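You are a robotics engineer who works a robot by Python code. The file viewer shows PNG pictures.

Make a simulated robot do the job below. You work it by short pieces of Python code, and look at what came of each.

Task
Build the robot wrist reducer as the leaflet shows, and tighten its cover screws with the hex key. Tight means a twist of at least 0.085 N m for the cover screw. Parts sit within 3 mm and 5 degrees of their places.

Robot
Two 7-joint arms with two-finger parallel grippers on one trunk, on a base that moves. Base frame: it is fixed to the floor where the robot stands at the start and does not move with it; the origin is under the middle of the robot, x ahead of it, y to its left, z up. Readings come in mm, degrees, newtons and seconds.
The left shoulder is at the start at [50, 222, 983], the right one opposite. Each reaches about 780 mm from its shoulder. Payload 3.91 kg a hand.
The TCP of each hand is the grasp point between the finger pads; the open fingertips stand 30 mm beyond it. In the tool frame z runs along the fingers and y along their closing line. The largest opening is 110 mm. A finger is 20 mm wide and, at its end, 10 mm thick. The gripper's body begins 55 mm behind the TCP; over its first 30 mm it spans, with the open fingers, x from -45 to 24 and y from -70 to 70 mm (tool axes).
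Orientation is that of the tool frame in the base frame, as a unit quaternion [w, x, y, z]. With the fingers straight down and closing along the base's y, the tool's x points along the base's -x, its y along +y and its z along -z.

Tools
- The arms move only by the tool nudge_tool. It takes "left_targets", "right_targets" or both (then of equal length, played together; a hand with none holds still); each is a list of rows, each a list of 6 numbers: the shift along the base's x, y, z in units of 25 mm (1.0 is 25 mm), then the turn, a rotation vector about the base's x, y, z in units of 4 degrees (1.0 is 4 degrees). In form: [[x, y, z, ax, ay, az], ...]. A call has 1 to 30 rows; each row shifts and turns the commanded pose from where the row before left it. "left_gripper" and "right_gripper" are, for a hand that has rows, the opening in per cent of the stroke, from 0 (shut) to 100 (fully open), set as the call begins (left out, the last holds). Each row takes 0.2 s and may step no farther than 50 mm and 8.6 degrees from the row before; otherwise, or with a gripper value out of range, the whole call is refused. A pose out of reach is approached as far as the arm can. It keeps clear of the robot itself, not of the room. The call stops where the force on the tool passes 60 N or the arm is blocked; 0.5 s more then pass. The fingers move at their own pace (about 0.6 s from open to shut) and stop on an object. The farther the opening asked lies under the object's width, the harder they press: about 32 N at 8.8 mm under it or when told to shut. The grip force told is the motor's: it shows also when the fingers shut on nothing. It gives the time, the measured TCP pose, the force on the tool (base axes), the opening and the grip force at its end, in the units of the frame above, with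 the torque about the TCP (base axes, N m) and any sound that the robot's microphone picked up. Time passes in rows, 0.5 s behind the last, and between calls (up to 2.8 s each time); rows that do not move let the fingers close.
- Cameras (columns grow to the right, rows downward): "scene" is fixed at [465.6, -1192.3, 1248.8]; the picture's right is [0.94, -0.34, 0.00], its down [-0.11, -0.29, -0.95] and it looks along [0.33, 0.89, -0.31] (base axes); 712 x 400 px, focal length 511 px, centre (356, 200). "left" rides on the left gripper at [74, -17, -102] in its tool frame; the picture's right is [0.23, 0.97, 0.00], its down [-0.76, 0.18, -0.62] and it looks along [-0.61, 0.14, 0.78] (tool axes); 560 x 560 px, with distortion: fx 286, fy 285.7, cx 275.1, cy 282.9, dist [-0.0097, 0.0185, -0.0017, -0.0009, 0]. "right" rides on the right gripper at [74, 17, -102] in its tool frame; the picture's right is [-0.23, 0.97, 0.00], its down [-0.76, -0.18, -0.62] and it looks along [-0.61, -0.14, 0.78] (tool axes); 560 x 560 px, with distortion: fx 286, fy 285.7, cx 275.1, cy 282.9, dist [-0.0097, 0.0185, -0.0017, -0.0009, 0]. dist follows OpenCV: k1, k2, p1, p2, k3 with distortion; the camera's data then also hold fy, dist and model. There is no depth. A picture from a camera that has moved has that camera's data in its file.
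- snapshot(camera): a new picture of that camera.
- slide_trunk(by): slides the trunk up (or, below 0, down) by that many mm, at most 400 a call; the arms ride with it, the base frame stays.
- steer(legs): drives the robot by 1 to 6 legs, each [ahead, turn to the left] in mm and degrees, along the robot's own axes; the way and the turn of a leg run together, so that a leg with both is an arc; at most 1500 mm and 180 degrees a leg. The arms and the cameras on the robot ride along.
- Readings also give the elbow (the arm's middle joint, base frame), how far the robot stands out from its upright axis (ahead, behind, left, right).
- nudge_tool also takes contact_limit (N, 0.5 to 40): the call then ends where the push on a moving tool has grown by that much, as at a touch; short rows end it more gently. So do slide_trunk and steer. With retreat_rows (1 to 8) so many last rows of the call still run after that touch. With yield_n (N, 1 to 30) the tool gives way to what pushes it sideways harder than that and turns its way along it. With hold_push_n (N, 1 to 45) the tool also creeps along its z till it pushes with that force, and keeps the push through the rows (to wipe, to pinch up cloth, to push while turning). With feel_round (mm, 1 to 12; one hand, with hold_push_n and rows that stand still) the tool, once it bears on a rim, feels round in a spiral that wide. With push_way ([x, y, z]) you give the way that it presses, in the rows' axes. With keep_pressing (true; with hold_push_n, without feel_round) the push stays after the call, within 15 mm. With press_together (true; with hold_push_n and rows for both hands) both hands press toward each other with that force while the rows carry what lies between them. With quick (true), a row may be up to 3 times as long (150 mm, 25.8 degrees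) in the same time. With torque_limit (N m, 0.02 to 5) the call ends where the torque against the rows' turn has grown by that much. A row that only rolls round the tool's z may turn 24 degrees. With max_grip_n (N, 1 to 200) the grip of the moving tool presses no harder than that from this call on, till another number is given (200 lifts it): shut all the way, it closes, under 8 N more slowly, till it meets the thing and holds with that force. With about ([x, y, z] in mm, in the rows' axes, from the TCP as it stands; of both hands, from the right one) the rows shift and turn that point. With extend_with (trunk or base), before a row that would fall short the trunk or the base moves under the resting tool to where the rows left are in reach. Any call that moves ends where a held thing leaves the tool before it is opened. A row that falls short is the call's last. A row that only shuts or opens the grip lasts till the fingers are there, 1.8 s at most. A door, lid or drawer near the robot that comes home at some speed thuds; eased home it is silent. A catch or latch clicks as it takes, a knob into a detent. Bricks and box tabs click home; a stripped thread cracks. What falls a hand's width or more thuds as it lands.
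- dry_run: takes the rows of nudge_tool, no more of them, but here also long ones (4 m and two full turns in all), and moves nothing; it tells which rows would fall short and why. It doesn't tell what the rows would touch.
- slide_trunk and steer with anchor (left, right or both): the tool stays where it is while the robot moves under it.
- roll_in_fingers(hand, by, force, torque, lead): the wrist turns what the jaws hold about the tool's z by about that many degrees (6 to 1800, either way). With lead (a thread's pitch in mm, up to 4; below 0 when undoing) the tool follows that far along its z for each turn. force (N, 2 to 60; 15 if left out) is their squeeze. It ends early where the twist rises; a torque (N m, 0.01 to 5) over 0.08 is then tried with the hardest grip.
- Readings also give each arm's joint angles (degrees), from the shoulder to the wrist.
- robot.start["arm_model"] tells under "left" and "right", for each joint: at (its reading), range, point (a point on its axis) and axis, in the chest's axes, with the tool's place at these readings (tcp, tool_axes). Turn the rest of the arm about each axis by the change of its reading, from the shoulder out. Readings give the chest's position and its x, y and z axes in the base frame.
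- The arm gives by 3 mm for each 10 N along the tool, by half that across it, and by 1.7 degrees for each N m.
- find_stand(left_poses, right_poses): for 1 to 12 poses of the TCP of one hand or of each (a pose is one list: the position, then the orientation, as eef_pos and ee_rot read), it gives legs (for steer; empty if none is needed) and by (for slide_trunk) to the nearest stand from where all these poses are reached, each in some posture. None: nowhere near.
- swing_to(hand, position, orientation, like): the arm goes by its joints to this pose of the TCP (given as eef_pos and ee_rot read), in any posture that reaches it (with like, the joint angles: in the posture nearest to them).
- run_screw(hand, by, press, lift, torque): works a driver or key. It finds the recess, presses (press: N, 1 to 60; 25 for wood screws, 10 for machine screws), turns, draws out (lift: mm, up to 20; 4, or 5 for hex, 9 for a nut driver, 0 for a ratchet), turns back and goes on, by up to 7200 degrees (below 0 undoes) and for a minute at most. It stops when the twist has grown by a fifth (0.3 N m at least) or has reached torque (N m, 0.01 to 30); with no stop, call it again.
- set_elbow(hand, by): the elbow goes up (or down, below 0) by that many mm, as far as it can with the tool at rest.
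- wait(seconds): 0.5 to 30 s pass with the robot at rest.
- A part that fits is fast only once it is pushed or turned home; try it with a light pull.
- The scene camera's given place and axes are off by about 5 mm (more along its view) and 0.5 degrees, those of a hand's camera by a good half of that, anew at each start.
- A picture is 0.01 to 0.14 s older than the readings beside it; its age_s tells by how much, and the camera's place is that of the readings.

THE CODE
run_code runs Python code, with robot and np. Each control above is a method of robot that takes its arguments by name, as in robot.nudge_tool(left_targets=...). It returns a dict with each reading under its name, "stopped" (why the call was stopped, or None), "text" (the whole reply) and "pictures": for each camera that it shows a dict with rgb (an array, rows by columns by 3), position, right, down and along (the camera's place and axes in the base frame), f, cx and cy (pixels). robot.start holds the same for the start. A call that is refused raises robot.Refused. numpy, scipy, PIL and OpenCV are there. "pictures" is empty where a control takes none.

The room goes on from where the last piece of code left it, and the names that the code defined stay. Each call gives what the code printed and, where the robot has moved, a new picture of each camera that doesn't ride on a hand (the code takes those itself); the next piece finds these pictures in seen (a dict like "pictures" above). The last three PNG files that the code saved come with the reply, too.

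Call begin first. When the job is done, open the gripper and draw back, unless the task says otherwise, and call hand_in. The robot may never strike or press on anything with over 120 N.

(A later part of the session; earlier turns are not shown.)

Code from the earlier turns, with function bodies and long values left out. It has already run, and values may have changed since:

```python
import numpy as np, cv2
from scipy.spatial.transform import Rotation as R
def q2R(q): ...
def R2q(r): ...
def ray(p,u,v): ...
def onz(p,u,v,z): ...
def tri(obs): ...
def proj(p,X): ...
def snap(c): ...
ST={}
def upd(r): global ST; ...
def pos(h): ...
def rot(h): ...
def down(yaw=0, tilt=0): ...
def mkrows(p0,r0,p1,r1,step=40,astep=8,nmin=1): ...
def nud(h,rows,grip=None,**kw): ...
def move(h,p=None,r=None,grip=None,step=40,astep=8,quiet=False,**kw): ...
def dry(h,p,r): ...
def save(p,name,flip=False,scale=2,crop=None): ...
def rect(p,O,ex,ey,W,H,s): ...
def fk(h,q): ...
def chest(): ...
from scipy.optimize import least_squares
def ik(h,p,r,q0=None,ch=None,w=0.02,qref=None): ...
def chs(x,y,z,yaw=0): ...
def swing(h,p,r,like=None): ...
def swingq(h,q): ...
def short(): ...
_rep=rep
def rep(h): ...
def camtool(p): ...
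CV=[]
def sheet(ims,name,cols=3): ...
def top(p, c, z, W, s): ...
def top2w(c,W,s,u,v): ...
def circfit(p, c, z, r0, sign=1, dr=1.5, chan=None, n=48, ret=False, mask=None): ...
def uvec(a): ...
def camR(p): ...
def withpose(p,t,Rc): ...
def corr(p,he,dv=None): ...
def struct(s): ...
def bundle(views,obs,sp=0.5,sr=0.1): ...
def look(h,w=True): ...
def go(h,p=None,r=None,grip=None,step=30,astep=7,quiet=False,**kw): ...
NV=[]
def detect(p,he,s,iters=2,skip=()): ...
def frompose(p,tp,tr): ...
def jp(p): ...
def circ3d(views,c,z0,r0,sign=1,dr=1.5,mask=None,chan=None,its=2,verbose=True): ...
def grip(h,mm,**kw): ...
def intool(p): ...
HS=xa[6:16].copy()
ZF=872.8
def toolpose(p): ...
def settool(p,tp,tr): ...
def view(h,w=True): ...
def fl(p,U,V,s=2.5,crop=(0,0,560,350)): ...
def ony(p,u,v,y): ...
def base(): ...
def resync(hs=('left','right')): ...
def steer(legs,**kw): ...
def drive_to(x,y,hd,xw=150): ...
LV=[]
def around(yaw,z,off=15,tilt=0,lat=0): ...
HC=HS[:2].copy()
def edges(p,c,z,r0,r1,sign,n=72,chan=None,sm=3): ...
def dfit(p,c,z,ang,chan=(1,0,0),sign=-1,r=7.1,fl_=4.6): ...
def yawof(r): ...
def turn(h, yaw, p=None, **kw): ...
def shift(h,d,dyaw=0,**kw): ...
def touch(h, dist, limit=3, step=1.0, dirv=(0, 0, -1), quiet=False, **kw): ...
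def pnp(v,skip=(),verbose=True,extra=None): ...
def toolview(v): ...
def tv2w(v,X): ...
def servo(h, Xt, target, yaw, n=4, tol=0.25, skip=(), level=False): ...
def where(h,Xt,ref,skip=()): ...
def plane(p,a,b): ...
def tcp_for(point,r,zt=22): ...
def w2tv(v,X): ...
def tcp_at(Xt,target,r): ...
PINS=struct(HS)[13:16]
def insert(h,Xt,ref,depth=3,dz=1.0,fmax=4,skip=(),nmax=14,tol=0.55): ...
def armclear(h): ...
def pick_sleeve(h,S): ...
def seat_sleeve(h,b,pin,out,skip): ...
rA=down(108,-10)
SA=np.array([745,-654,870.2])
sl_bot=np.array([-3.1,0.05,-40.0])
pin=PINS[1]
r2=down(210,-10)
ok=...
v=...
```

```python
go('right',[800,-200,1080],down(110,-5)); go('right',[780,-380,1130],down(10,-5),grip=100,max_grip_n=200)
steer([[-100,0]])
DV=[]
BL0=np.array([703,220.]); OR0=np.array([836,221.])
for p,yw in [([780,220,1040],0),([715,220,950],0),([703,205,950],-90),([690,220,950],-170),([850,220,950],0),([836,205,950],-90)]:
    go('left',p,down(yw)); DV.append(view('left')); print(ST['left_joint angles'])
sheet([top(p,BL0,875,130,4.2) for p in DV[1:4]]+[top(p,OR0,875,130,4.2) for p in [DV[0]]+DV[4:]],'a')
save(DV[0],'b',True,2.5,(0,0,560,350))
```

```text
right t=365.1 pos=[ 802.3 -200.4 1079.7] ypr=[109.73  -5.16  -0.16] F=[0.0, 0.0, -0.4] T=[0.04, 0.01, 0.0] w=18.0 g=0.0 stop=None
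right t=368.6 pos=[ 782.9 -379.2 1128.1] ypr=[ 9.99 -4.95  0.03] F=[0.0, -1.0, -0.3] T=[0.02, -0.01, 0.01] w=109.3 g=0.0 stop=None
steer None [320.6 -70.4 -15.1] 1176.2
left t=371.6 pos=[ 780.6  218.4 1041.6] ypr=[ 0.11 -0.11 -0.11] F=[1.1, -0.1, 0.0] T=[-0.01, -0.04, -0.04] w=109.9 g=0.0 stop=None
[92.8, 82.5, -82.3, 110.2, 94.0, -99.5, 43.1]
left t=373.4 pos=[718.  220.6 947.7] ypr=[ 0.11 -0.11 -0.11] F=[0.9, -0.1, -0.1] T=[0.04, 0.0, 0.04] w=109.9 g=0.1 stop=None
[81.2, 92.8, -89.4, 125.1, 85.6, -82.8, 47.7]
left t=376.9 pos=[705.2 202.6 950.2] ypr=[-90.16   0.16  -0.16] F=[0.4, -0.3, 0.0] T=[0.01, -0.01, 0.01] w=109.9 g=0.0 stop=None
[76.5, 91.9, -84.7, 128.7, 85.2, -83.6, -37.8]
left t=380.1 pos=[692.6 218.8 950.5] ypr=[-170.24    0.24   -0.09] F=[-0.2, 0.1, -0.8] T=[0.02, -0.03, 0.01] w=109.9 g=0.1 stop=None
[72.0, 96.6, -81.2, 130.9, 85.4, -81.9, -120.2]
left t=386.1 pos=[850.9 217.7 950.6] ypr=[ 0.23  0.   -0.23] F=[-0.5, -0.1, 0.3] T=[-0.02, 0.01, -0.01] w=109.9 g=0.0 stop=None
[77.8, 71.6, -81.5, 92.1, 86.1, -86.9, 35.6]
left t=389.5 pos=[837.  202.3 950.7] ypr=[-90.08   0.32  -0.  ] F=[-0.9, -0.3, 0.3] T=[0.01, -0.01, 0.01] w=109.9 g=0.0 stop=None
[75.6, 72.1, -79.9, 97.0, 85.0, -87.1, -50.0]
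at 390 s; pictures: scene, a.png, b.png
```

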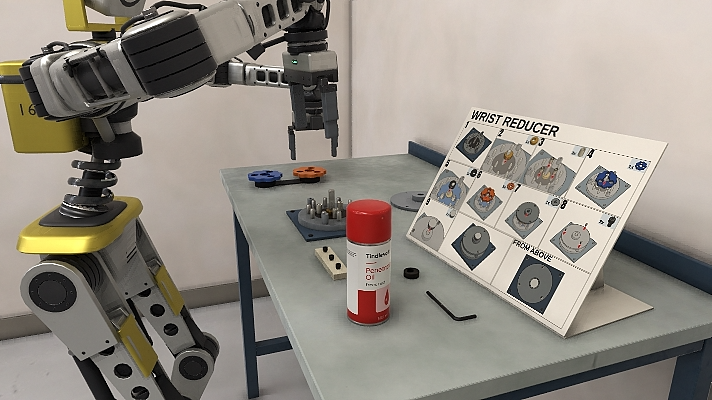

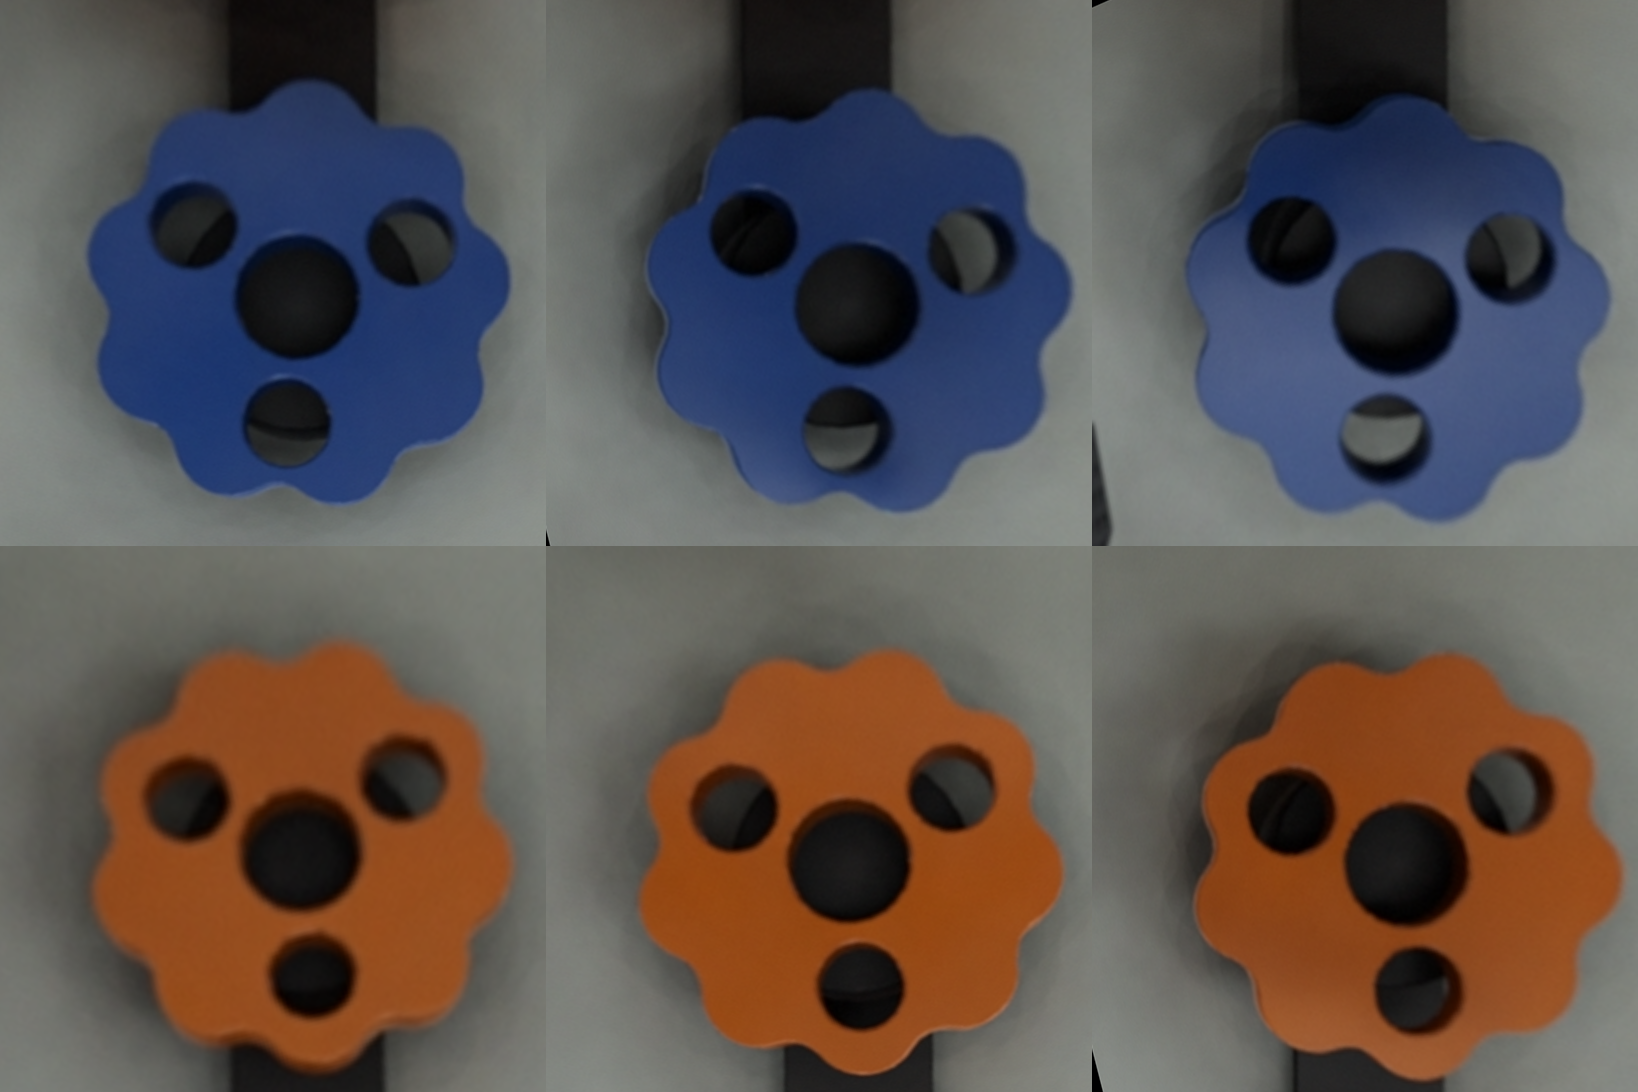

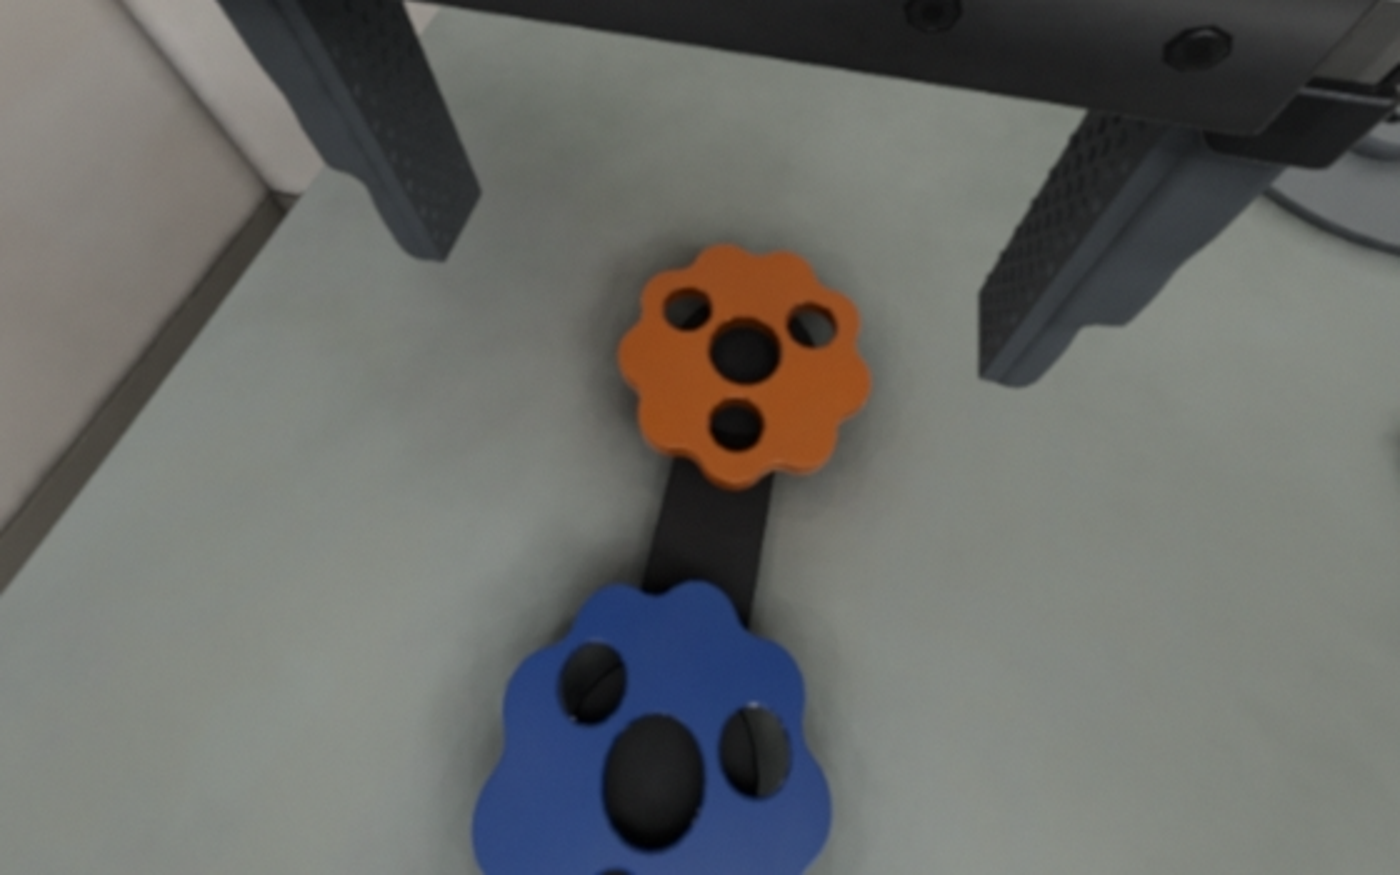

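```python
def cyc_r(th,rp,e=3.0,Rr=52.,N=10):
    # polar radius of the cycloid disc at angle th (deg), 0 = a valley
    t=np.linspace(-0.1,2*np.pi/9+0.1,400)
    x=Rr*np.cos(t)-e*np.cos(N*t); y=Rr*np.sin(t)-e*np.sin(N*t)
    dx=-Rr*np.sin(t)+e*N*np.sin(N*t); dy=Rr*np.cos(t)-e*N*np.cos(N*t); n=np.hypot(dx,dy)
    x=x-rp*dy/n; y=y+rp*dx/n
    return np.interp(np.mod(th,40),np.degrees(np.arctan2(y,x)),np.hypot(x,y))
def discfit(views,c,z,ang,chan,holeoff,fitz=True,rp=4.7,verbose=True,amask=None):
    # ang: direction of one small hole; holeoff: angle from that hole to a valley
    x=np.array([c[0],c[1],z,ang,rp,14.4,10.0])
    for it in range(3):
        D=[]
        for p in views:
            o=np.array(p['position']); S=[]
            for kind,cc,r0,sg in [('out',x[:2],48,1),('c',x[:2],x[5],-1)]+[(k,x[:2]+29*uvec(x[3]+120*k),x[6],-1) for k in range(3)]:
                dr=5.5 if kind=='out' else (2.5 if it==0 else 1.2)
                E=edges(p,cc,x[2],r0-dr,r0+dr,sg,n=180 if kind=='out' else 60,chan=chan,sm=5)
                nrm=(E-cc)/np.linalg.norm(E-cc,axis=1)[:,None]*sg
                vd=E-o[:2]; keep=(nrm*vd).sum(1)/np.linalg.norm(vd,axis=1)>0.15   # edges whose wall is hidden
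                if amask is not None and kind=='out': keep&=amask(E)
                E=E[keep]; uv=proj(p,np.c_[E,np.full(len(E),x[2])]); E=E[(uv[:,0]>5)&(uv[:,0]<555)&(uv[:,1]>5)&(uv[:,1]<305)]
                S.append((kind,np.c_[E,np.full(len(E),x[2])]-o))
            D.append((o,S))
        z0=x[2]
        def f(y):
            res=[]
            for o,S in D:
                for kind,d in S:
                    E=o[:2]+d[:,:2]*((y[2]-o[2])/d[:,2])[:,None]
                    if kind=='out':
                        q=E-y[:2]; res.append(np.linalg.norm(q,axis=1)-cyc_r(np.degrees(np.arctan2(q[:,1],q[:,0]))-y[3]-holeoff,y[4]))
                    elif kind=='c': res.append(np.linalg.norm(E-y[:2],axis=1)-y[5])
                    else: res.append(np.linalg.norm(E-y[:2]-29*uvec(y[3]+120*kind),axis=1)-y[6])
            res=np.concatenate(res)
            return np.r_[res,(y[2]-z0)*(0 if fitz else 100)]
        s=least_squares(f,x,loss='cauchy',f_scale=0.25); x=s.x
    if verbose: print(x,'med',round(float(np.median(np.abs(s.fun))),2))
    return x
CB=(-1,0,1); CO=(1,0,-1)
for p,uv in zip(DV[1:4],[(297,297),(857-546,304),(1396-1092,311)]): discfit([p],top2w(BL0,130,4.2,*uv),875,175.5,CB,0)
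xb_=discfit(DV[1:4],[696,212],877,175.5,CB,0)
for p,uv in zip(DV[4:],[(850-546,860-546),(1407-1092,864-546)]): discfit([p],top2w(OR0,130,4.2,*uv),875,185,CO,20)
xo_=discfit(DV[4:],[826,212.5],877,185,CO,20)
```

```text
[695.56 213.9  882.07 175.32   5.89  14.28  10.19] med 0.1
[695.4  213.32 881.4  175.32   5.67  14.1    9.93] med 0.09
[696.36 214.25 882.04 175.31   5.73  14.05   9.9 ] med 0.1
[695.78 213.86 881.32 175.25   5.66  14.26  10.11] med 0.2
[824.48 213.49 881.54 185.35   5.68  14.15  10.  ] med 0.06
[825.05 213.9  882.43 185.28   5.64  14.04   9.85] med 0.1
[824.74 213.45 881.17 185.43   5.54  14.26  10.05] med 0.16
at 390 s; pictures: none, as the robot has not moved
```

```python
def disc_grasp(x,sgn,k):
    ax=x[3]+120*k+126; c=x[:2]+sgn*(2.43*uvec(ax+90)-0.45*uvec(ax)); return c,(ax-90+180)%360-180
c,yw=disc_grasp(xb_,1,1); print(c,yw)
go('left',[*c,960],down(yw)); go('left',[*c,922],down(yw),step=10)
def notfinger(v):
    def m(E):
        q=(E-v['TP'][:2])@uvec(yawof(v['TR'])); return q<-14
    return m
for i in range(3):
    v=view('left'); x=discfit([v],xb_[:2],881.5,175.3,CB,0,rp=5.65); c,yw=disc_grasp(x,1,1)
    e=np.r_[c,881.5+24.5+(0 if i else 12)]-v['TP']-[0,0,881.5-x[2]]*np.array(0); print(e,yw-yawof(v['TR']))
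    if i==2: break
    shift('left',e,yw-yawof(v['TR']),step=4,quiet=True)
save(v,'a',True,2.5,(0,0,560,350))
```

```text
[693.44 214.63] -28.753245145775168
left t=392.2 pos=[694.7 210.5 960.6] ypr=[-28.71   0.     0.  ] F=[0.2, -0.5, 0.1] T=[-0.01, 0.01, -0.01] w=109.9 g=0.1 stop=None
left t=393.4 pos=[696.4 210.2 923.4] ypr=[-28.85   0.11  -0.03] F=[-0.5, 0.3, 0.4] T=[0.0, -0.01, -0.01] w=109.9 g=0.2 stop=None
[695.28 213.15 882.89 175.33   5.93  14.28  10.21] med 0.14
[-3.41  3.49 -6.27] 0.22247617476110548
[695.54 213.62 882.22 175.25   5.91  14.39  10.17] med 0.14
[  0.64  -0.25 -10.98] -0.37827960986447096
[695.06 213.26 882.47 175.3    5.87  14.25  10.17] med 0.11
[ 1.52 -0.54  0.15] 0.07986208716721777
at 397 s; pictures: scene, a.png
```

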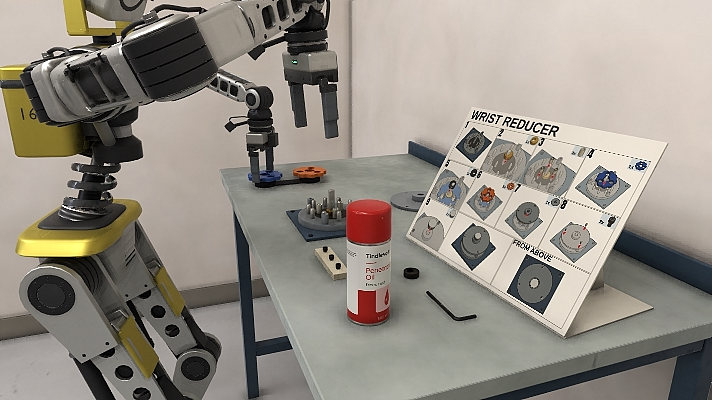

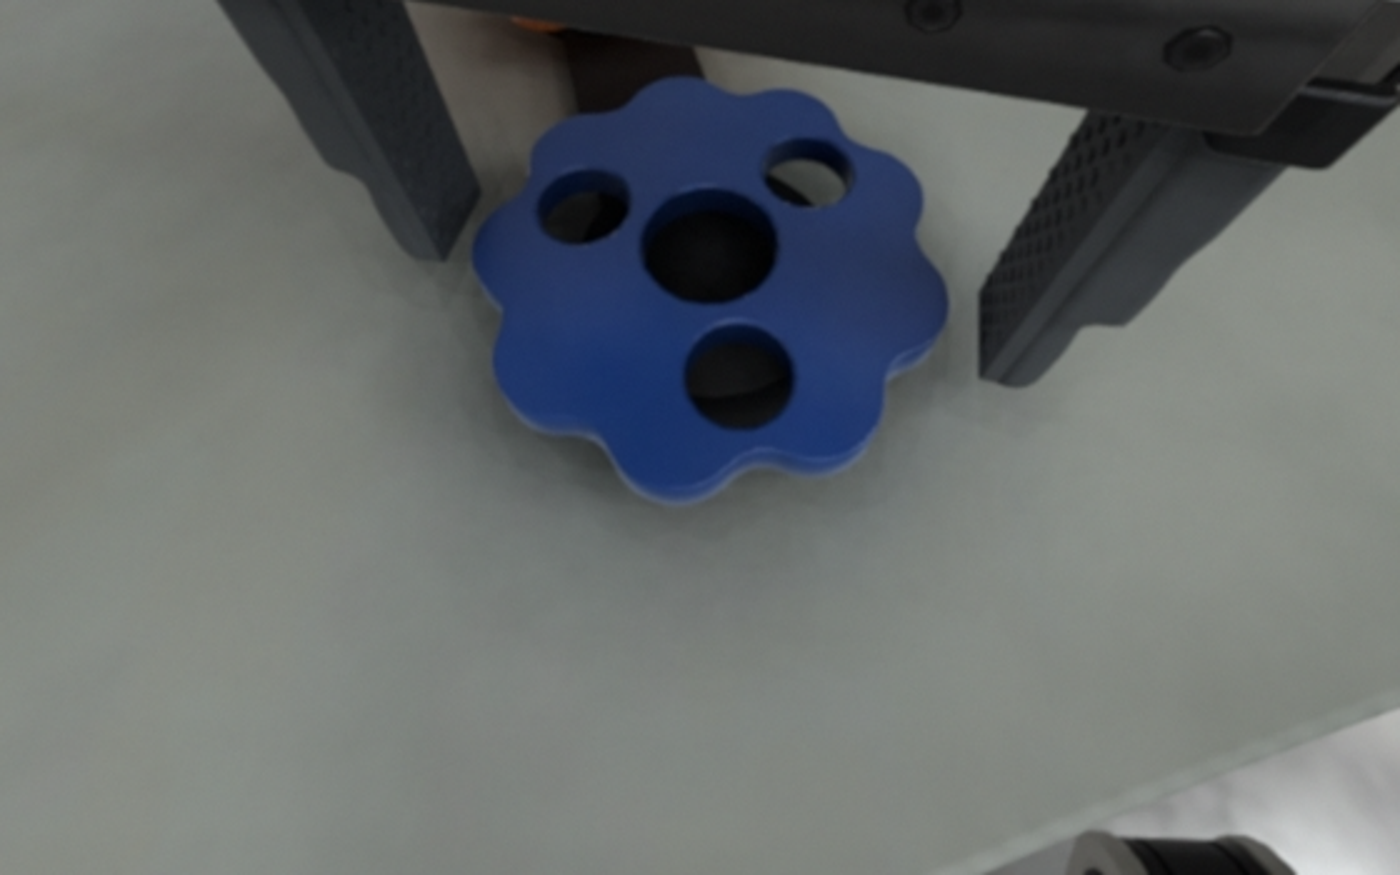

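```python
shift('left',[1.2,-0.45,0],quiet=True)
v=view('left'); t=toolview(v); x=discfit([t],[2.4,0.4],-24,-36,CB,0,rp=5.8)
nud('left',[[0]*6]*10,grip=0,max_grip_n=25); rep('left')
v=view('left'); t=toolview(v); x=discfit([t],x[:2],-24,-36,CB,0,rp=5.8)
touch('left',12,6,1,dirv=(0,0,1)); shift('left',[0,0,30],step=10)
v=view('left'); t=toolview(v); x=discfit([t],x[:2],-24,-36,CB,0,rp=5.8); _rep('left')
save(v,'a',True,2.5,(0,0,560,350))
```

```text
[  1.95   0.25 -23.56 -35.81   5.82  14.25  10.13] med 0.12
left t=400.3 pos=[692.8 212.8 904.7] ypr=[-28.82   0.03   0.11] F=[-0.4, 0.5, 0.2] T=[-0.1, -0.04, 0.02] w=97.2 g=25.8 stop=None
[  1.89   0.35 -23.47 -35.84   5.85  14.23  10.11] med 0.1
left t=403.7 pos=[694.1 214.2 917.3] ypr=[-28.82   0.11  -0.03] F=[-0.6, 0.2, -3.7] T=[0.02, 0.03, 0.02] w=97.2 g=25.8 stop=None
left t=404.7 pos=[693.8 214.9 944.9] ypr=[-28.82   0.11  -0.03] F=[0.1, 0.0, -2.7] T=[-0.01, 0.03, -0.04] w=97.2 g=26.1 stop=None
[  2.43   0.58 -24.26 -35.78   5.61  14.48  10.39] med 0.15
left t=405.2 pos=[693.9 215.  945.1] ypr=[-28.82   0.11  -0.03] F=[1.2, 0.0, -2.8] T=[0.02, 0.02, 0.03] w=97.2 g=26.1 stop=None
at 405 s; pictures: scene, a.png
```

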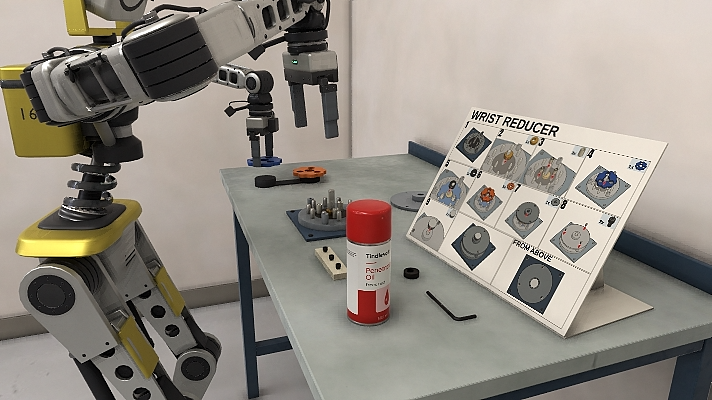

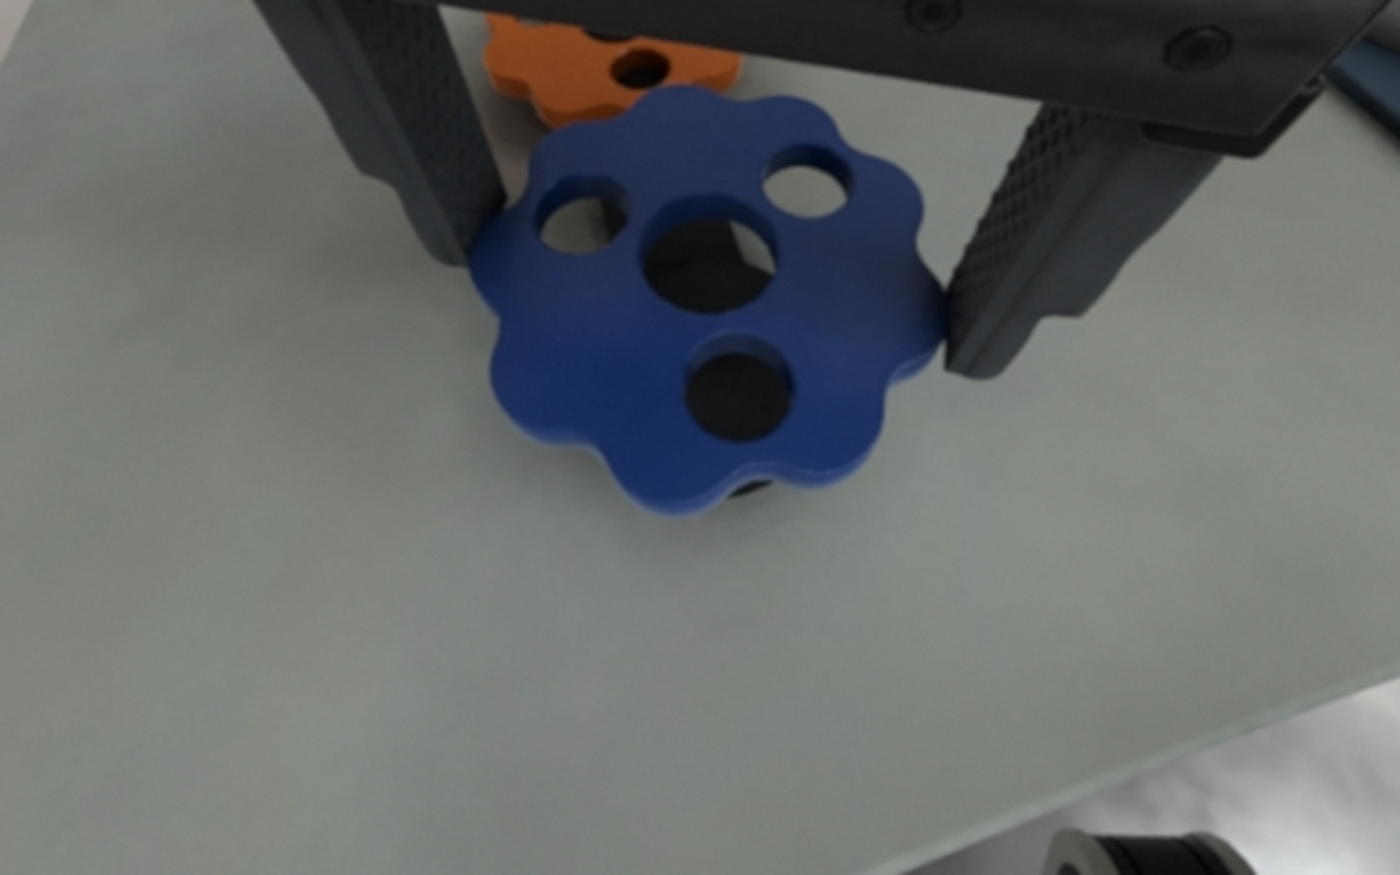

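```python
def disc6(t,x,chan,holeoff,rp=5.8,rc=14.25,rh=10.12):
    y=np.array([x[0],x[1],x[2],0,0,x[3]],float)
    def local(y):
        Rd=R.from_euler('xy',y[3:5],degrees=True)*R.from_euler('z',y[5],degrees=True)
        return withpose(t,Rd.inv().apply(t['position']-y[:3]),Rd.inv().as_matrix()@camR(t)),Rd
    for it in range(3):
        p,Rd=local(y); o=p['position']; S=[]
        for kind,cc,r0,sg in [('out',np.zeros(2),47,1),('c',np.zeros(2),rc,-1)]+[(k,29*uvec(120*k),rh,-1) for k in range(3)]:
            dr=5 if kind=='out' else 1.5
            E=edges(p,cc,0,r0-dr,r0+dr,sg,n=180 if kind=='out' else 60,chan=chan,sm=5)
            nrm=(E-cc)/np.linalg.norm(E-cc,axis=1)[:,None]*sg; vd=E-o[:2]; E=E[(nrm*vd).sum(1)/np.linalg.norm(vd,axis=1)>0.15]
            S.append((kind,cc,r0,Rd.apply(np.c_[E,np.zeros(len(E))]-o)))
        def f(y):
            p,Rd=local(y); o=p['position']; res=[]
            for kind,cc,r0,d in S:
                d=Rd.inv().apply(d); E=o[:2]-d[:,:2]*(o[2]/d[:,2])[:,None]
                if kind=='out': res.append(np.linalg.norm(E,axis=1)-cyc_r(np.degrees(np.arctan2(E[:,1],E[:,0]))-holeoff,rp))
                else: res.append(np.linalg.norm(E-cc,axis=1)-r0)
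            return np.concatenate(res)
        s=least_squares(f,y,loss='cauchy',f_scale=0.25); y=s.x
    print('disc6',y,'med',round(float(np.median(np.abs(s.fun))),2)); return y
disc6(t,x,CB,0)
nud('left',[[0]*6]*3,grip=0,max_grip_n=200); rep('left')
v=view('left'); t=toolview(v); y=disc6(t,x,CB,0)
upd(robot.wait(seconds=2)); v=view('left'); t=toolview(v); y=disc6(t,x,CB,0)
```

```text
disc6 [  2.12   0.42 -24.09   0.4   -0.62 -35.79] med 0.15
left t=405.9 pos=[693.9 215.  945. ] ypr=[-28.82   0.11  -0.03] F=[0.3, 0.5, -4.1] T=[0.03, 0.02, 0.03] w=97.2 g=26.2 stop=None
disc6 [  2.15   0.42 -24.21   0.5   -0.68 -35.82] med 0.15
disc6 [  2.09   0.44 -24.07   0.39  -0.63 -35.74] med 0.16
at 409 s; pictures: scene
```

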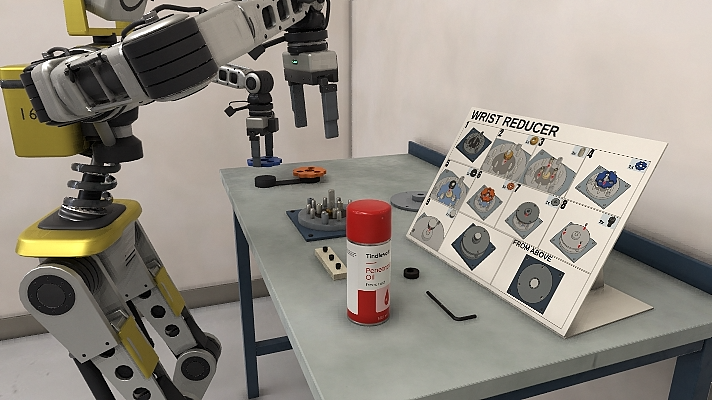

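```python
Xd=np.array([2.1,0.42,-33.1]); BC=HC+3*uvec(-89.75); r2=down(-53.95); SK=(13,14,15)
go('left',[720,150,990],step=20); go('left',tcp_at(Xd,[*BC,950],r2),r2,step=20,astep=4)
v=servo('left',Xd,[*BC,935],-53.95,n=2,tol=0.8,skip=SK)
y=disc6(toolview(v),x,CB,0)
touch('left',35,4,1.5)
v=pnp(view('left'),skip=SK); print(tv2w(v,Xd)-[*BC,894])
save(v,'a',True,3,(80,20,480,330))
```

```text
left t=410.4 pos=[722.2 146.5 990. ] ypr=[-28.82   0.11  -0.03] F=[0.1, 0.5, -4.8] T=[0.02, 0.01, 0.0] w=97.2 g=26.2 stop=None
left t=414.2 pos=[ 780.6 -150.2  986.2] ypr=[-53.9    0.36  -0.05] F=[-0.4, 0.0, -3.7] T=[-0.03, 0.01, 0.01] w=97.2 g=26.2 stop=None
  err [ -1.18   3.33 -18.39] -0.08 tilt [-0.23  0.21]
  err [-0.21 -0.34  0.33] -0.22 tilt [-0.28  0.2 ]
disc6 [  2.09   0.34 -23.89   0.07  -0.13 -35.65] med 0.15
left t=421.6 pos=[ 780.  -146.6  930.1] ypr=[-53.9    0.36  -0.05] F=[-0.6, -0.4, -4.3] T=[0.05, 0.01, 0.02] w=97.2 g=26.0 stop=None
pnp n 5 d [ 0.59  0.18  0.24 -0.03  0.02  0.04] rms 0.34
[0.76 1.77 4.28]
at 422 s; pictures: scene, a.png
```

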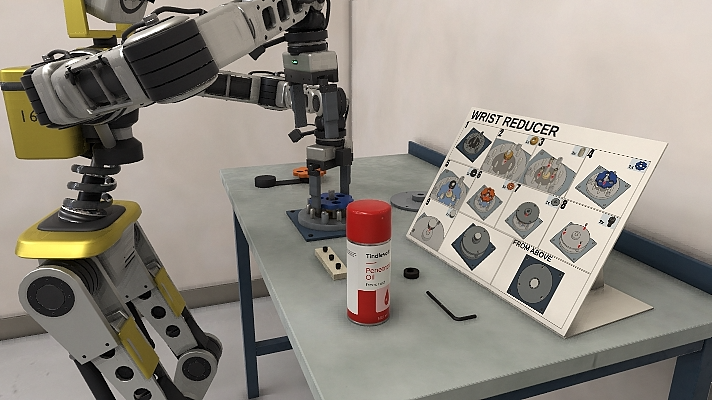

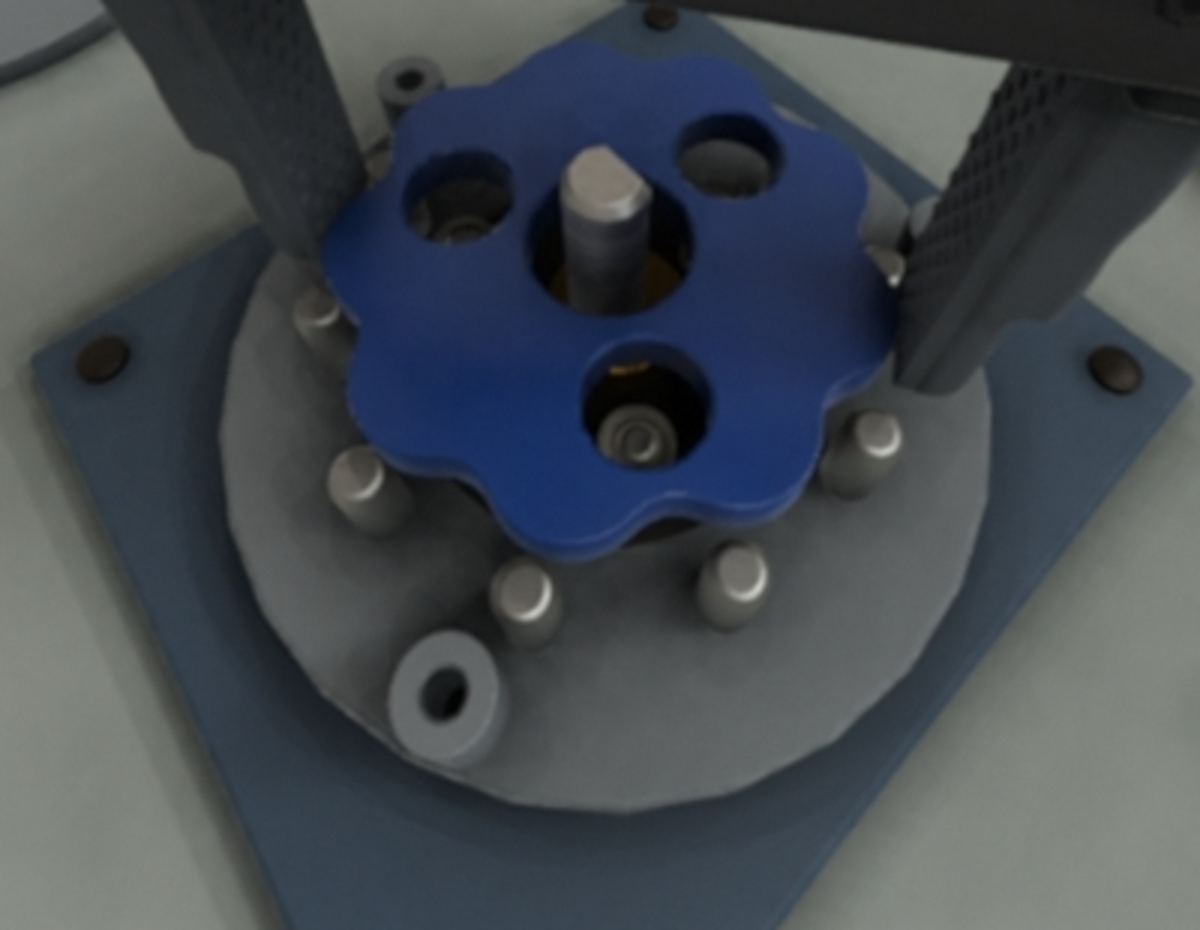

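```python
REF=[pnp(settool(p,*toolpose(p)),verbose=False) for p in LV+CV+NV]
BOLT=[]
for sx,sy in [(1,1),(1,-1),(-1,1),(-1,-1)]:
    c=HC+np.array([sx,sy])*70.
    vs=[p for p in REF if 15<proj(p,[*c,858])[0][1]<250 and 60<proj(p,[*c,858])[0][0]<500]
    X,r=circ3d(vs,c,858,5,-1,dr=3,its=3); print(X-[*HC,0]); BOLT.append(X)
BOLT=np.array(BOLT)
```

```text
Traceback (most recent call last):
  File "code63", line 7, in <module>
    X,r=circ3d(vs,c,858,5,-1,dr=3,its=3); print(X-[*HC,0]); BOLT.append(X)
        ~~~~~~^^^^^^^^^^^^^^^^^^^^^^^^^^
  File "code23", line 12, in circ3d
    X,e=tri(obs); c=X[:2]; z=X[2]; r=np.median(rs)
        ~~~^^^^^
  File "code2", line 21, in tri
    X=np.linalg.solve(A,b)
numpy.linalg.LinAlgError: Singular matrix
at 422 s; pictures: none, as the robot has not moved
```

```python
sheet([top(REF[i],HC,858,220,3.5) for i in (0,7,25,34)],'a',2)
```

```text
at 422 s; pictures: a.png
```

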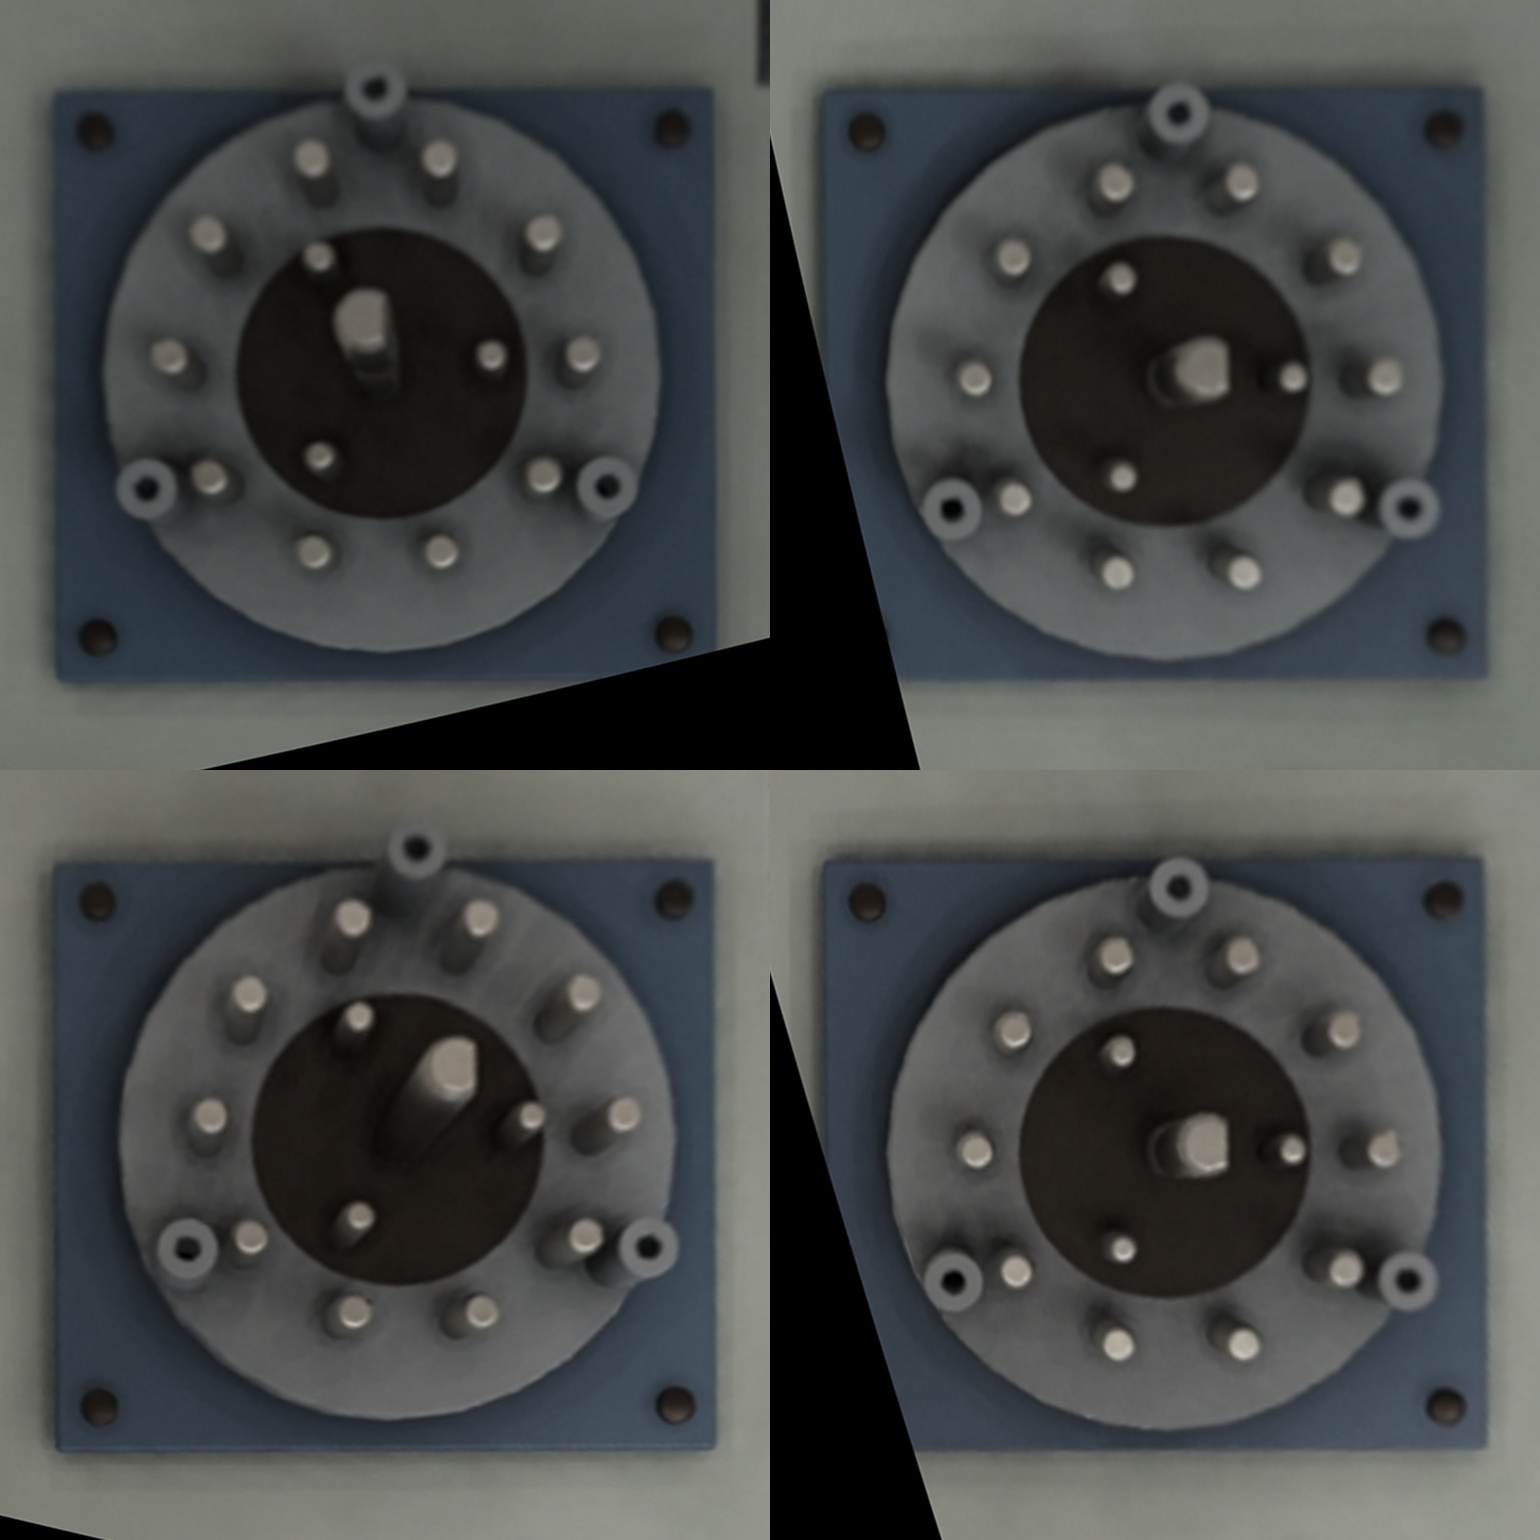

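```python
BOLT=[]; CBO=(0,0,1)
for sx,sy in [(1,1),(1,-1),(-1,1),(-1,-1)]:
    c=HC+np.array([sx*72,sy*82.])
    vs=[p for p in REF if 15<proj(p,[*c,858])[0][1]<250 and 40<proj(p,[*c,858])[0][0]<520]
    X,r=circ3d(vs,c,858,5,-1,dr=1.8,its=3,chan=CBO); print(X-[*HC,0]); BOLT.append(X)
BOLT=np.array(BOLT); RB=r
def pnp(v,skip=(),verbose=True):
    X=struct(HS); q=v
    for it in range(2):
        o,sh=detect(q,np.zeros(6),HS,skip=skip) if len(skip)<16 else ([],0)
        P3=[X[j] for j,uv in o]; U=[uv for j,uv in o]
        for b in BOLT:
            uv=proj(q,b)[0]
            if not(14<uv[0]<546 and 14<uv[1]<305): continue
            f=circfit(q,b,b[2],RB,-1,dr=1.8 if it==0 else 1.2,chan=CBO)
            if f is None or abs(f[1]-RB)>0.45 or f[2]>0.2 or np.linalg.norm(f[0]-b[:2])>(2.5 if it==0 else 1.0): continue
            P3.append(b); U.append(proj(q,[*f[0],b[2]])[0])
        if len(P3)<2: print('pnp: too few',len(P3)); return v
        P3=np.array(P3); U=np.array(U)
        def mk(x): return settool(v,v['TP']+x[:3],R.from_rotvec(x[3:],degrees=True)*v['TR'])
        s=least_squares(lambda x:np.r_[((proj(mk(x),P3)-U)/0.3).ravel(),x[:3]/0.5,x[3:]/0.1],np.zeros(6),loss='soft_l1')
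        q=mk(s.x)
    if verbose: print('pnp n',len(P3),'d',s.x,'rms',round(float(np.sqrt(np.mean(s.fun[:-6]**2))*0.3),2))
    return q
v=pnp(view('left'),skip=SK); print(tv2w(v,Xd)-[*BC,894])
shift('left',[0,0,0],-0.15,quiet=True)
print(insert('left',Xd,[*BC,894],depth=4,skip=SK,fmax=0,tol=0.7,nmax=14))
v=view('left'); save(v,'a',True,3,(80,20,480,330))
```

```text
[853.09 -64.19 859.49] r 5.48 n 22 err 0.14
[ 71.74  82.26 859.49]
[ 853.72 -228.1   859.4 ] r 5.51 n 22 err 0.18
[ 72.37 -81.65 859.4 ]
[709.15 -64.82 859.71] r 5.53 n 15 err 0.12
[-72.2   81.63 859.71]
[ 709.8  -228.61  859.9 ] r 5.57 n 18 err 0.13
[-71.55 -82.16 859.9 ]
pnp n 7 d [ 0.52  0.15  0.55 -0.01  0.05 -0.06] rms 0.34
[0.79 1.69 4.51]
  at [0.87 1.76 4.2 ] yaw -53.88 cmd [ 778.61 -144.67  929.71] F [0.4, -0.2, -4.4] T [-0.01, 0.03, 0.02] ch [ 322.1  -70.2 1170. ]
  at [ 0.18 -0.37  2.65] yaw -53.92 cmd [ 778.   -145.9   928.71] F [0.1, -0.1, -4.0] T [0.01, -0.01, 0.0] ch [ 322.2  -70.3 1170. ]
  at [-0.59  0.02  2.27] yaw -53.88 cmd [ 777.87 -145.64  927.71] F [0.1, 0.5, -4.0] T [0.0, 0.02, 0.0] ch [ 322.1  -70.2 1170. ]
  at [ 0.34 -0.13  1.41] yaw -53.93 cmd [ 778.28 -145.66  926.71] F [-0.2, 0.5, -3.5] T [0.0, 0.02, -0.02] ch [ 322.1  -70.2 1170. ]
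  at [0.37 0.02 1.24] yaw -53.92 cmd [ 778.05 -145.56  925.71] F [-0.9, 0.2, -3.9] T [0.04, 0.01, 0.03] ch [ 322.1  -70.2 1170. ]
  at [-0.1   0.23 -0.93] yaw -53.9 cmd [ 777.79 -145.58  924.71] F [0.1, 0.1, -3.8] T [-0.04, -0.02, 0.02] ch [ 322.1  -70.3 1170. ]
  at [ 0.56 -0.39 -1.84] yaw -53.93 cmd [ 777.86 -145.74  923.71] F [0.5, -0.3, -4.5] T [0.04, 0.0, 0.02] ch [ 322.2  -70.2 1170. ]
  at [-0.51  0.14 -2.43] yaw -53.87 cmd [ 777.47 -145.47  922.71] F [-0.4, 0.4, -4.3] T [0.01, -0.04, 0.05] ch [ 322.2  -70.3 1170. ]
  at [-0.41  0.28 -4.02] yaw -53.87 cmd [ 777.83 -145.56  921.71] F [0.9, -0.3, -3.2] T [0.02, 0.03, 0.0] ch [ 321.8  -71.5 1173. ]
True
at 428 s; pictures: scene, a.png
```

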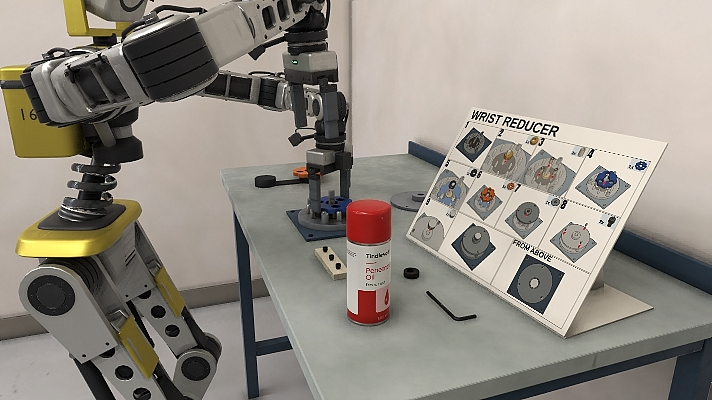

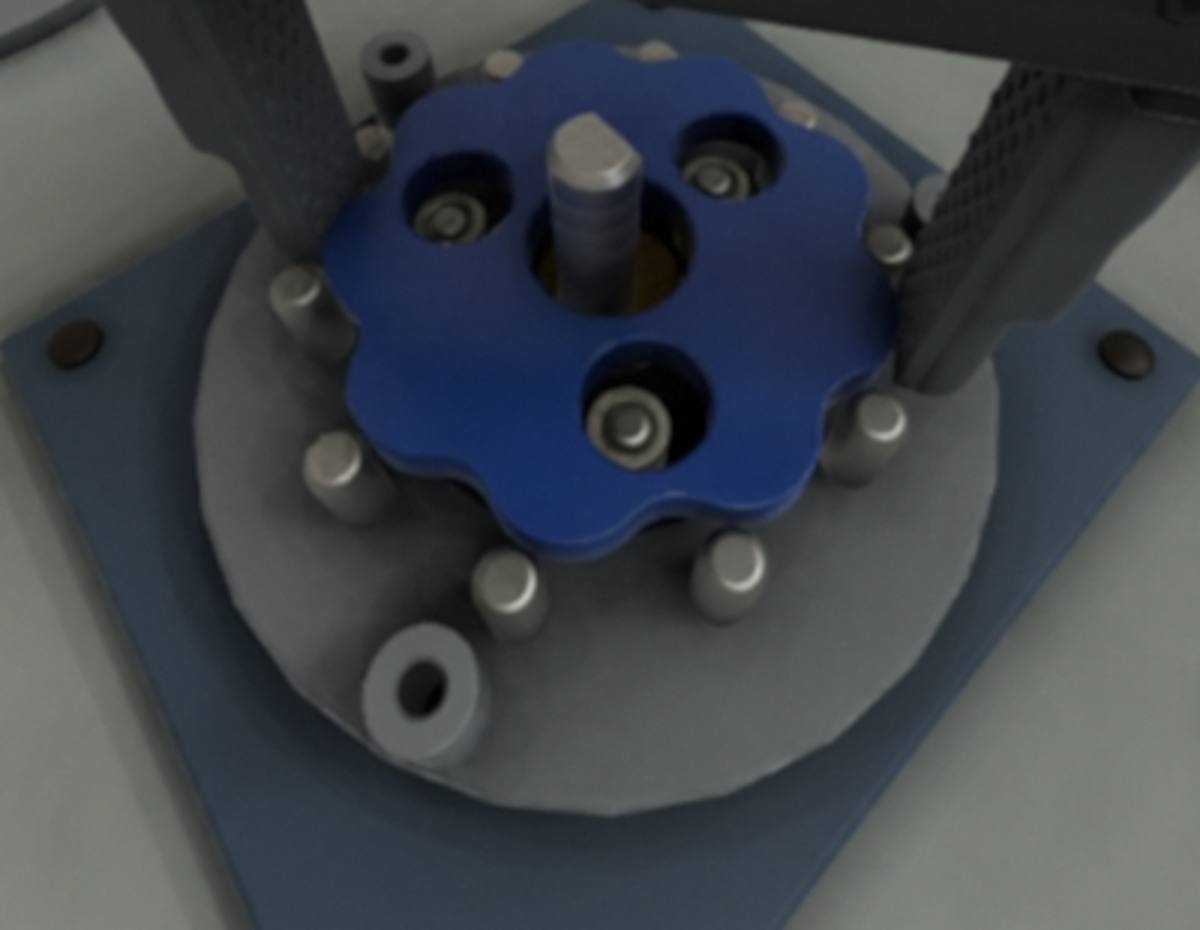

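```python
print(insert('left',Xd,[*BC,881.8],depth=3,dz=1.3,skip=SK,fmax=1,tol=0.7,nmax=16))
if ST['left_force'][2]<1:
    t=touch('left',10,7,0.7); v,e=where('left',Xd,[*BC,ZF],SK)
v=view('left'); save(v,'a',True,3,(80,20,480,330))
```

```text
at [-0.15  0.23  8.33] yaw -53.9 cmd [ 777.83 -145.56  921.71] F [0.0, 0.0, -4.4] T [0.04, -0.01, 0.02] ch [ 321.9  -71.5 1173. ]
  at [-0.06  0.28  7.  ] yaw -53.91 cmd [ 777.94 -145.73  920.41] F [0.1, 0.7, -5.0] T [-0.01, 0.0, -0.01] ch [ 321.9  -71.4 1173. ]
  at [-0.02  0.35  5.42] yaw -53.92 cmd [ 777.98 -145.93  919.11] F [0.3, 0.1, -4.0] T [-0.02, 0.01, 0.03] ch [ 321.9  -71.4 1173. ]
  at [-0.42  0.41  4.71] yaw -54.29 cmd [ 777.99 -146.17  917.81] F [0.3, -0.4, -4.0] T [0.04, 0.02, -0.04] ch [ 321.9  -71.5 1173. ]
  at [-0.28 -0.25  4.17] yaw -54.27 cmd [ 778.29 -146.46  916.51] F [0.9, 0.6, -3.8] T [-0.01, 0.01, 0.04] ch [ 322.   -71.5 1173. ]
  at [-0.52  0.18  2.66] yaw -54.23 cmd [ 778.48 -146.28  915.21] F [1.9, -0.9, -2.5] T [-0.02, -0.08, 0.05] ch [ 322.   -71.5 1173. ]
  at [-0.4   0.22  0.92] yaw -54.38 cmd [ 778.85 -146.41  913.91] F [1.0, 0.8, -2.6] T [0.01, 0.01, 0.02] ch [ 321.8  -71.5 1173. ]
  at [ 0.62 -0.16 -1.31] yaw -54.42 cmd [ 779.13 -146.57  912.61] F [-0.2, -0.4, -5.5] T [0.02, 0.03, 0.0] ch [ 321.9  -71.5 1173. ]
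  at [-0.29  0.04 -2.89] yaw -54.42 cmd [ 778.69 -146.45  911.31] F [0.0, 1.1, -4.3] T [-0.02, 0.0, 0.03] ch [ 321.9  -71.4 1173. ]
  at [-0.13  0.17 -3.07] yaw -54.37 cmd [ 778.9  -146.48  910.01] F [0.3, 0.5, -5.9] T [0.0, 0.0, 0.02] ch [ 321.8  -71.5 1173. ]
True
left t=436.1 pos=[ 779.2 -146.9  905. ] ypr=[-54.36   0.15   0.05] F=[0.3, 0.4, -2.8] T=[0.05, -0.03, 0.01] w=97.2 g=26.1 stop=stopped in row 13 (left hand): the force on the tool changed by as much as was asked; the commanded pose now lies on the row's line, as far along as the tool got
  at [ 0.15 -0.39  0.32] yaw -54.43 cmd [ 778.9  -146.48  905.  ] F [0.3, 0.4, -2.8] T [0.05, -0.03, 0.01] ch [ 321.6  -71.4 1172.9]
at 437 s; pictures: scene, a.png
```

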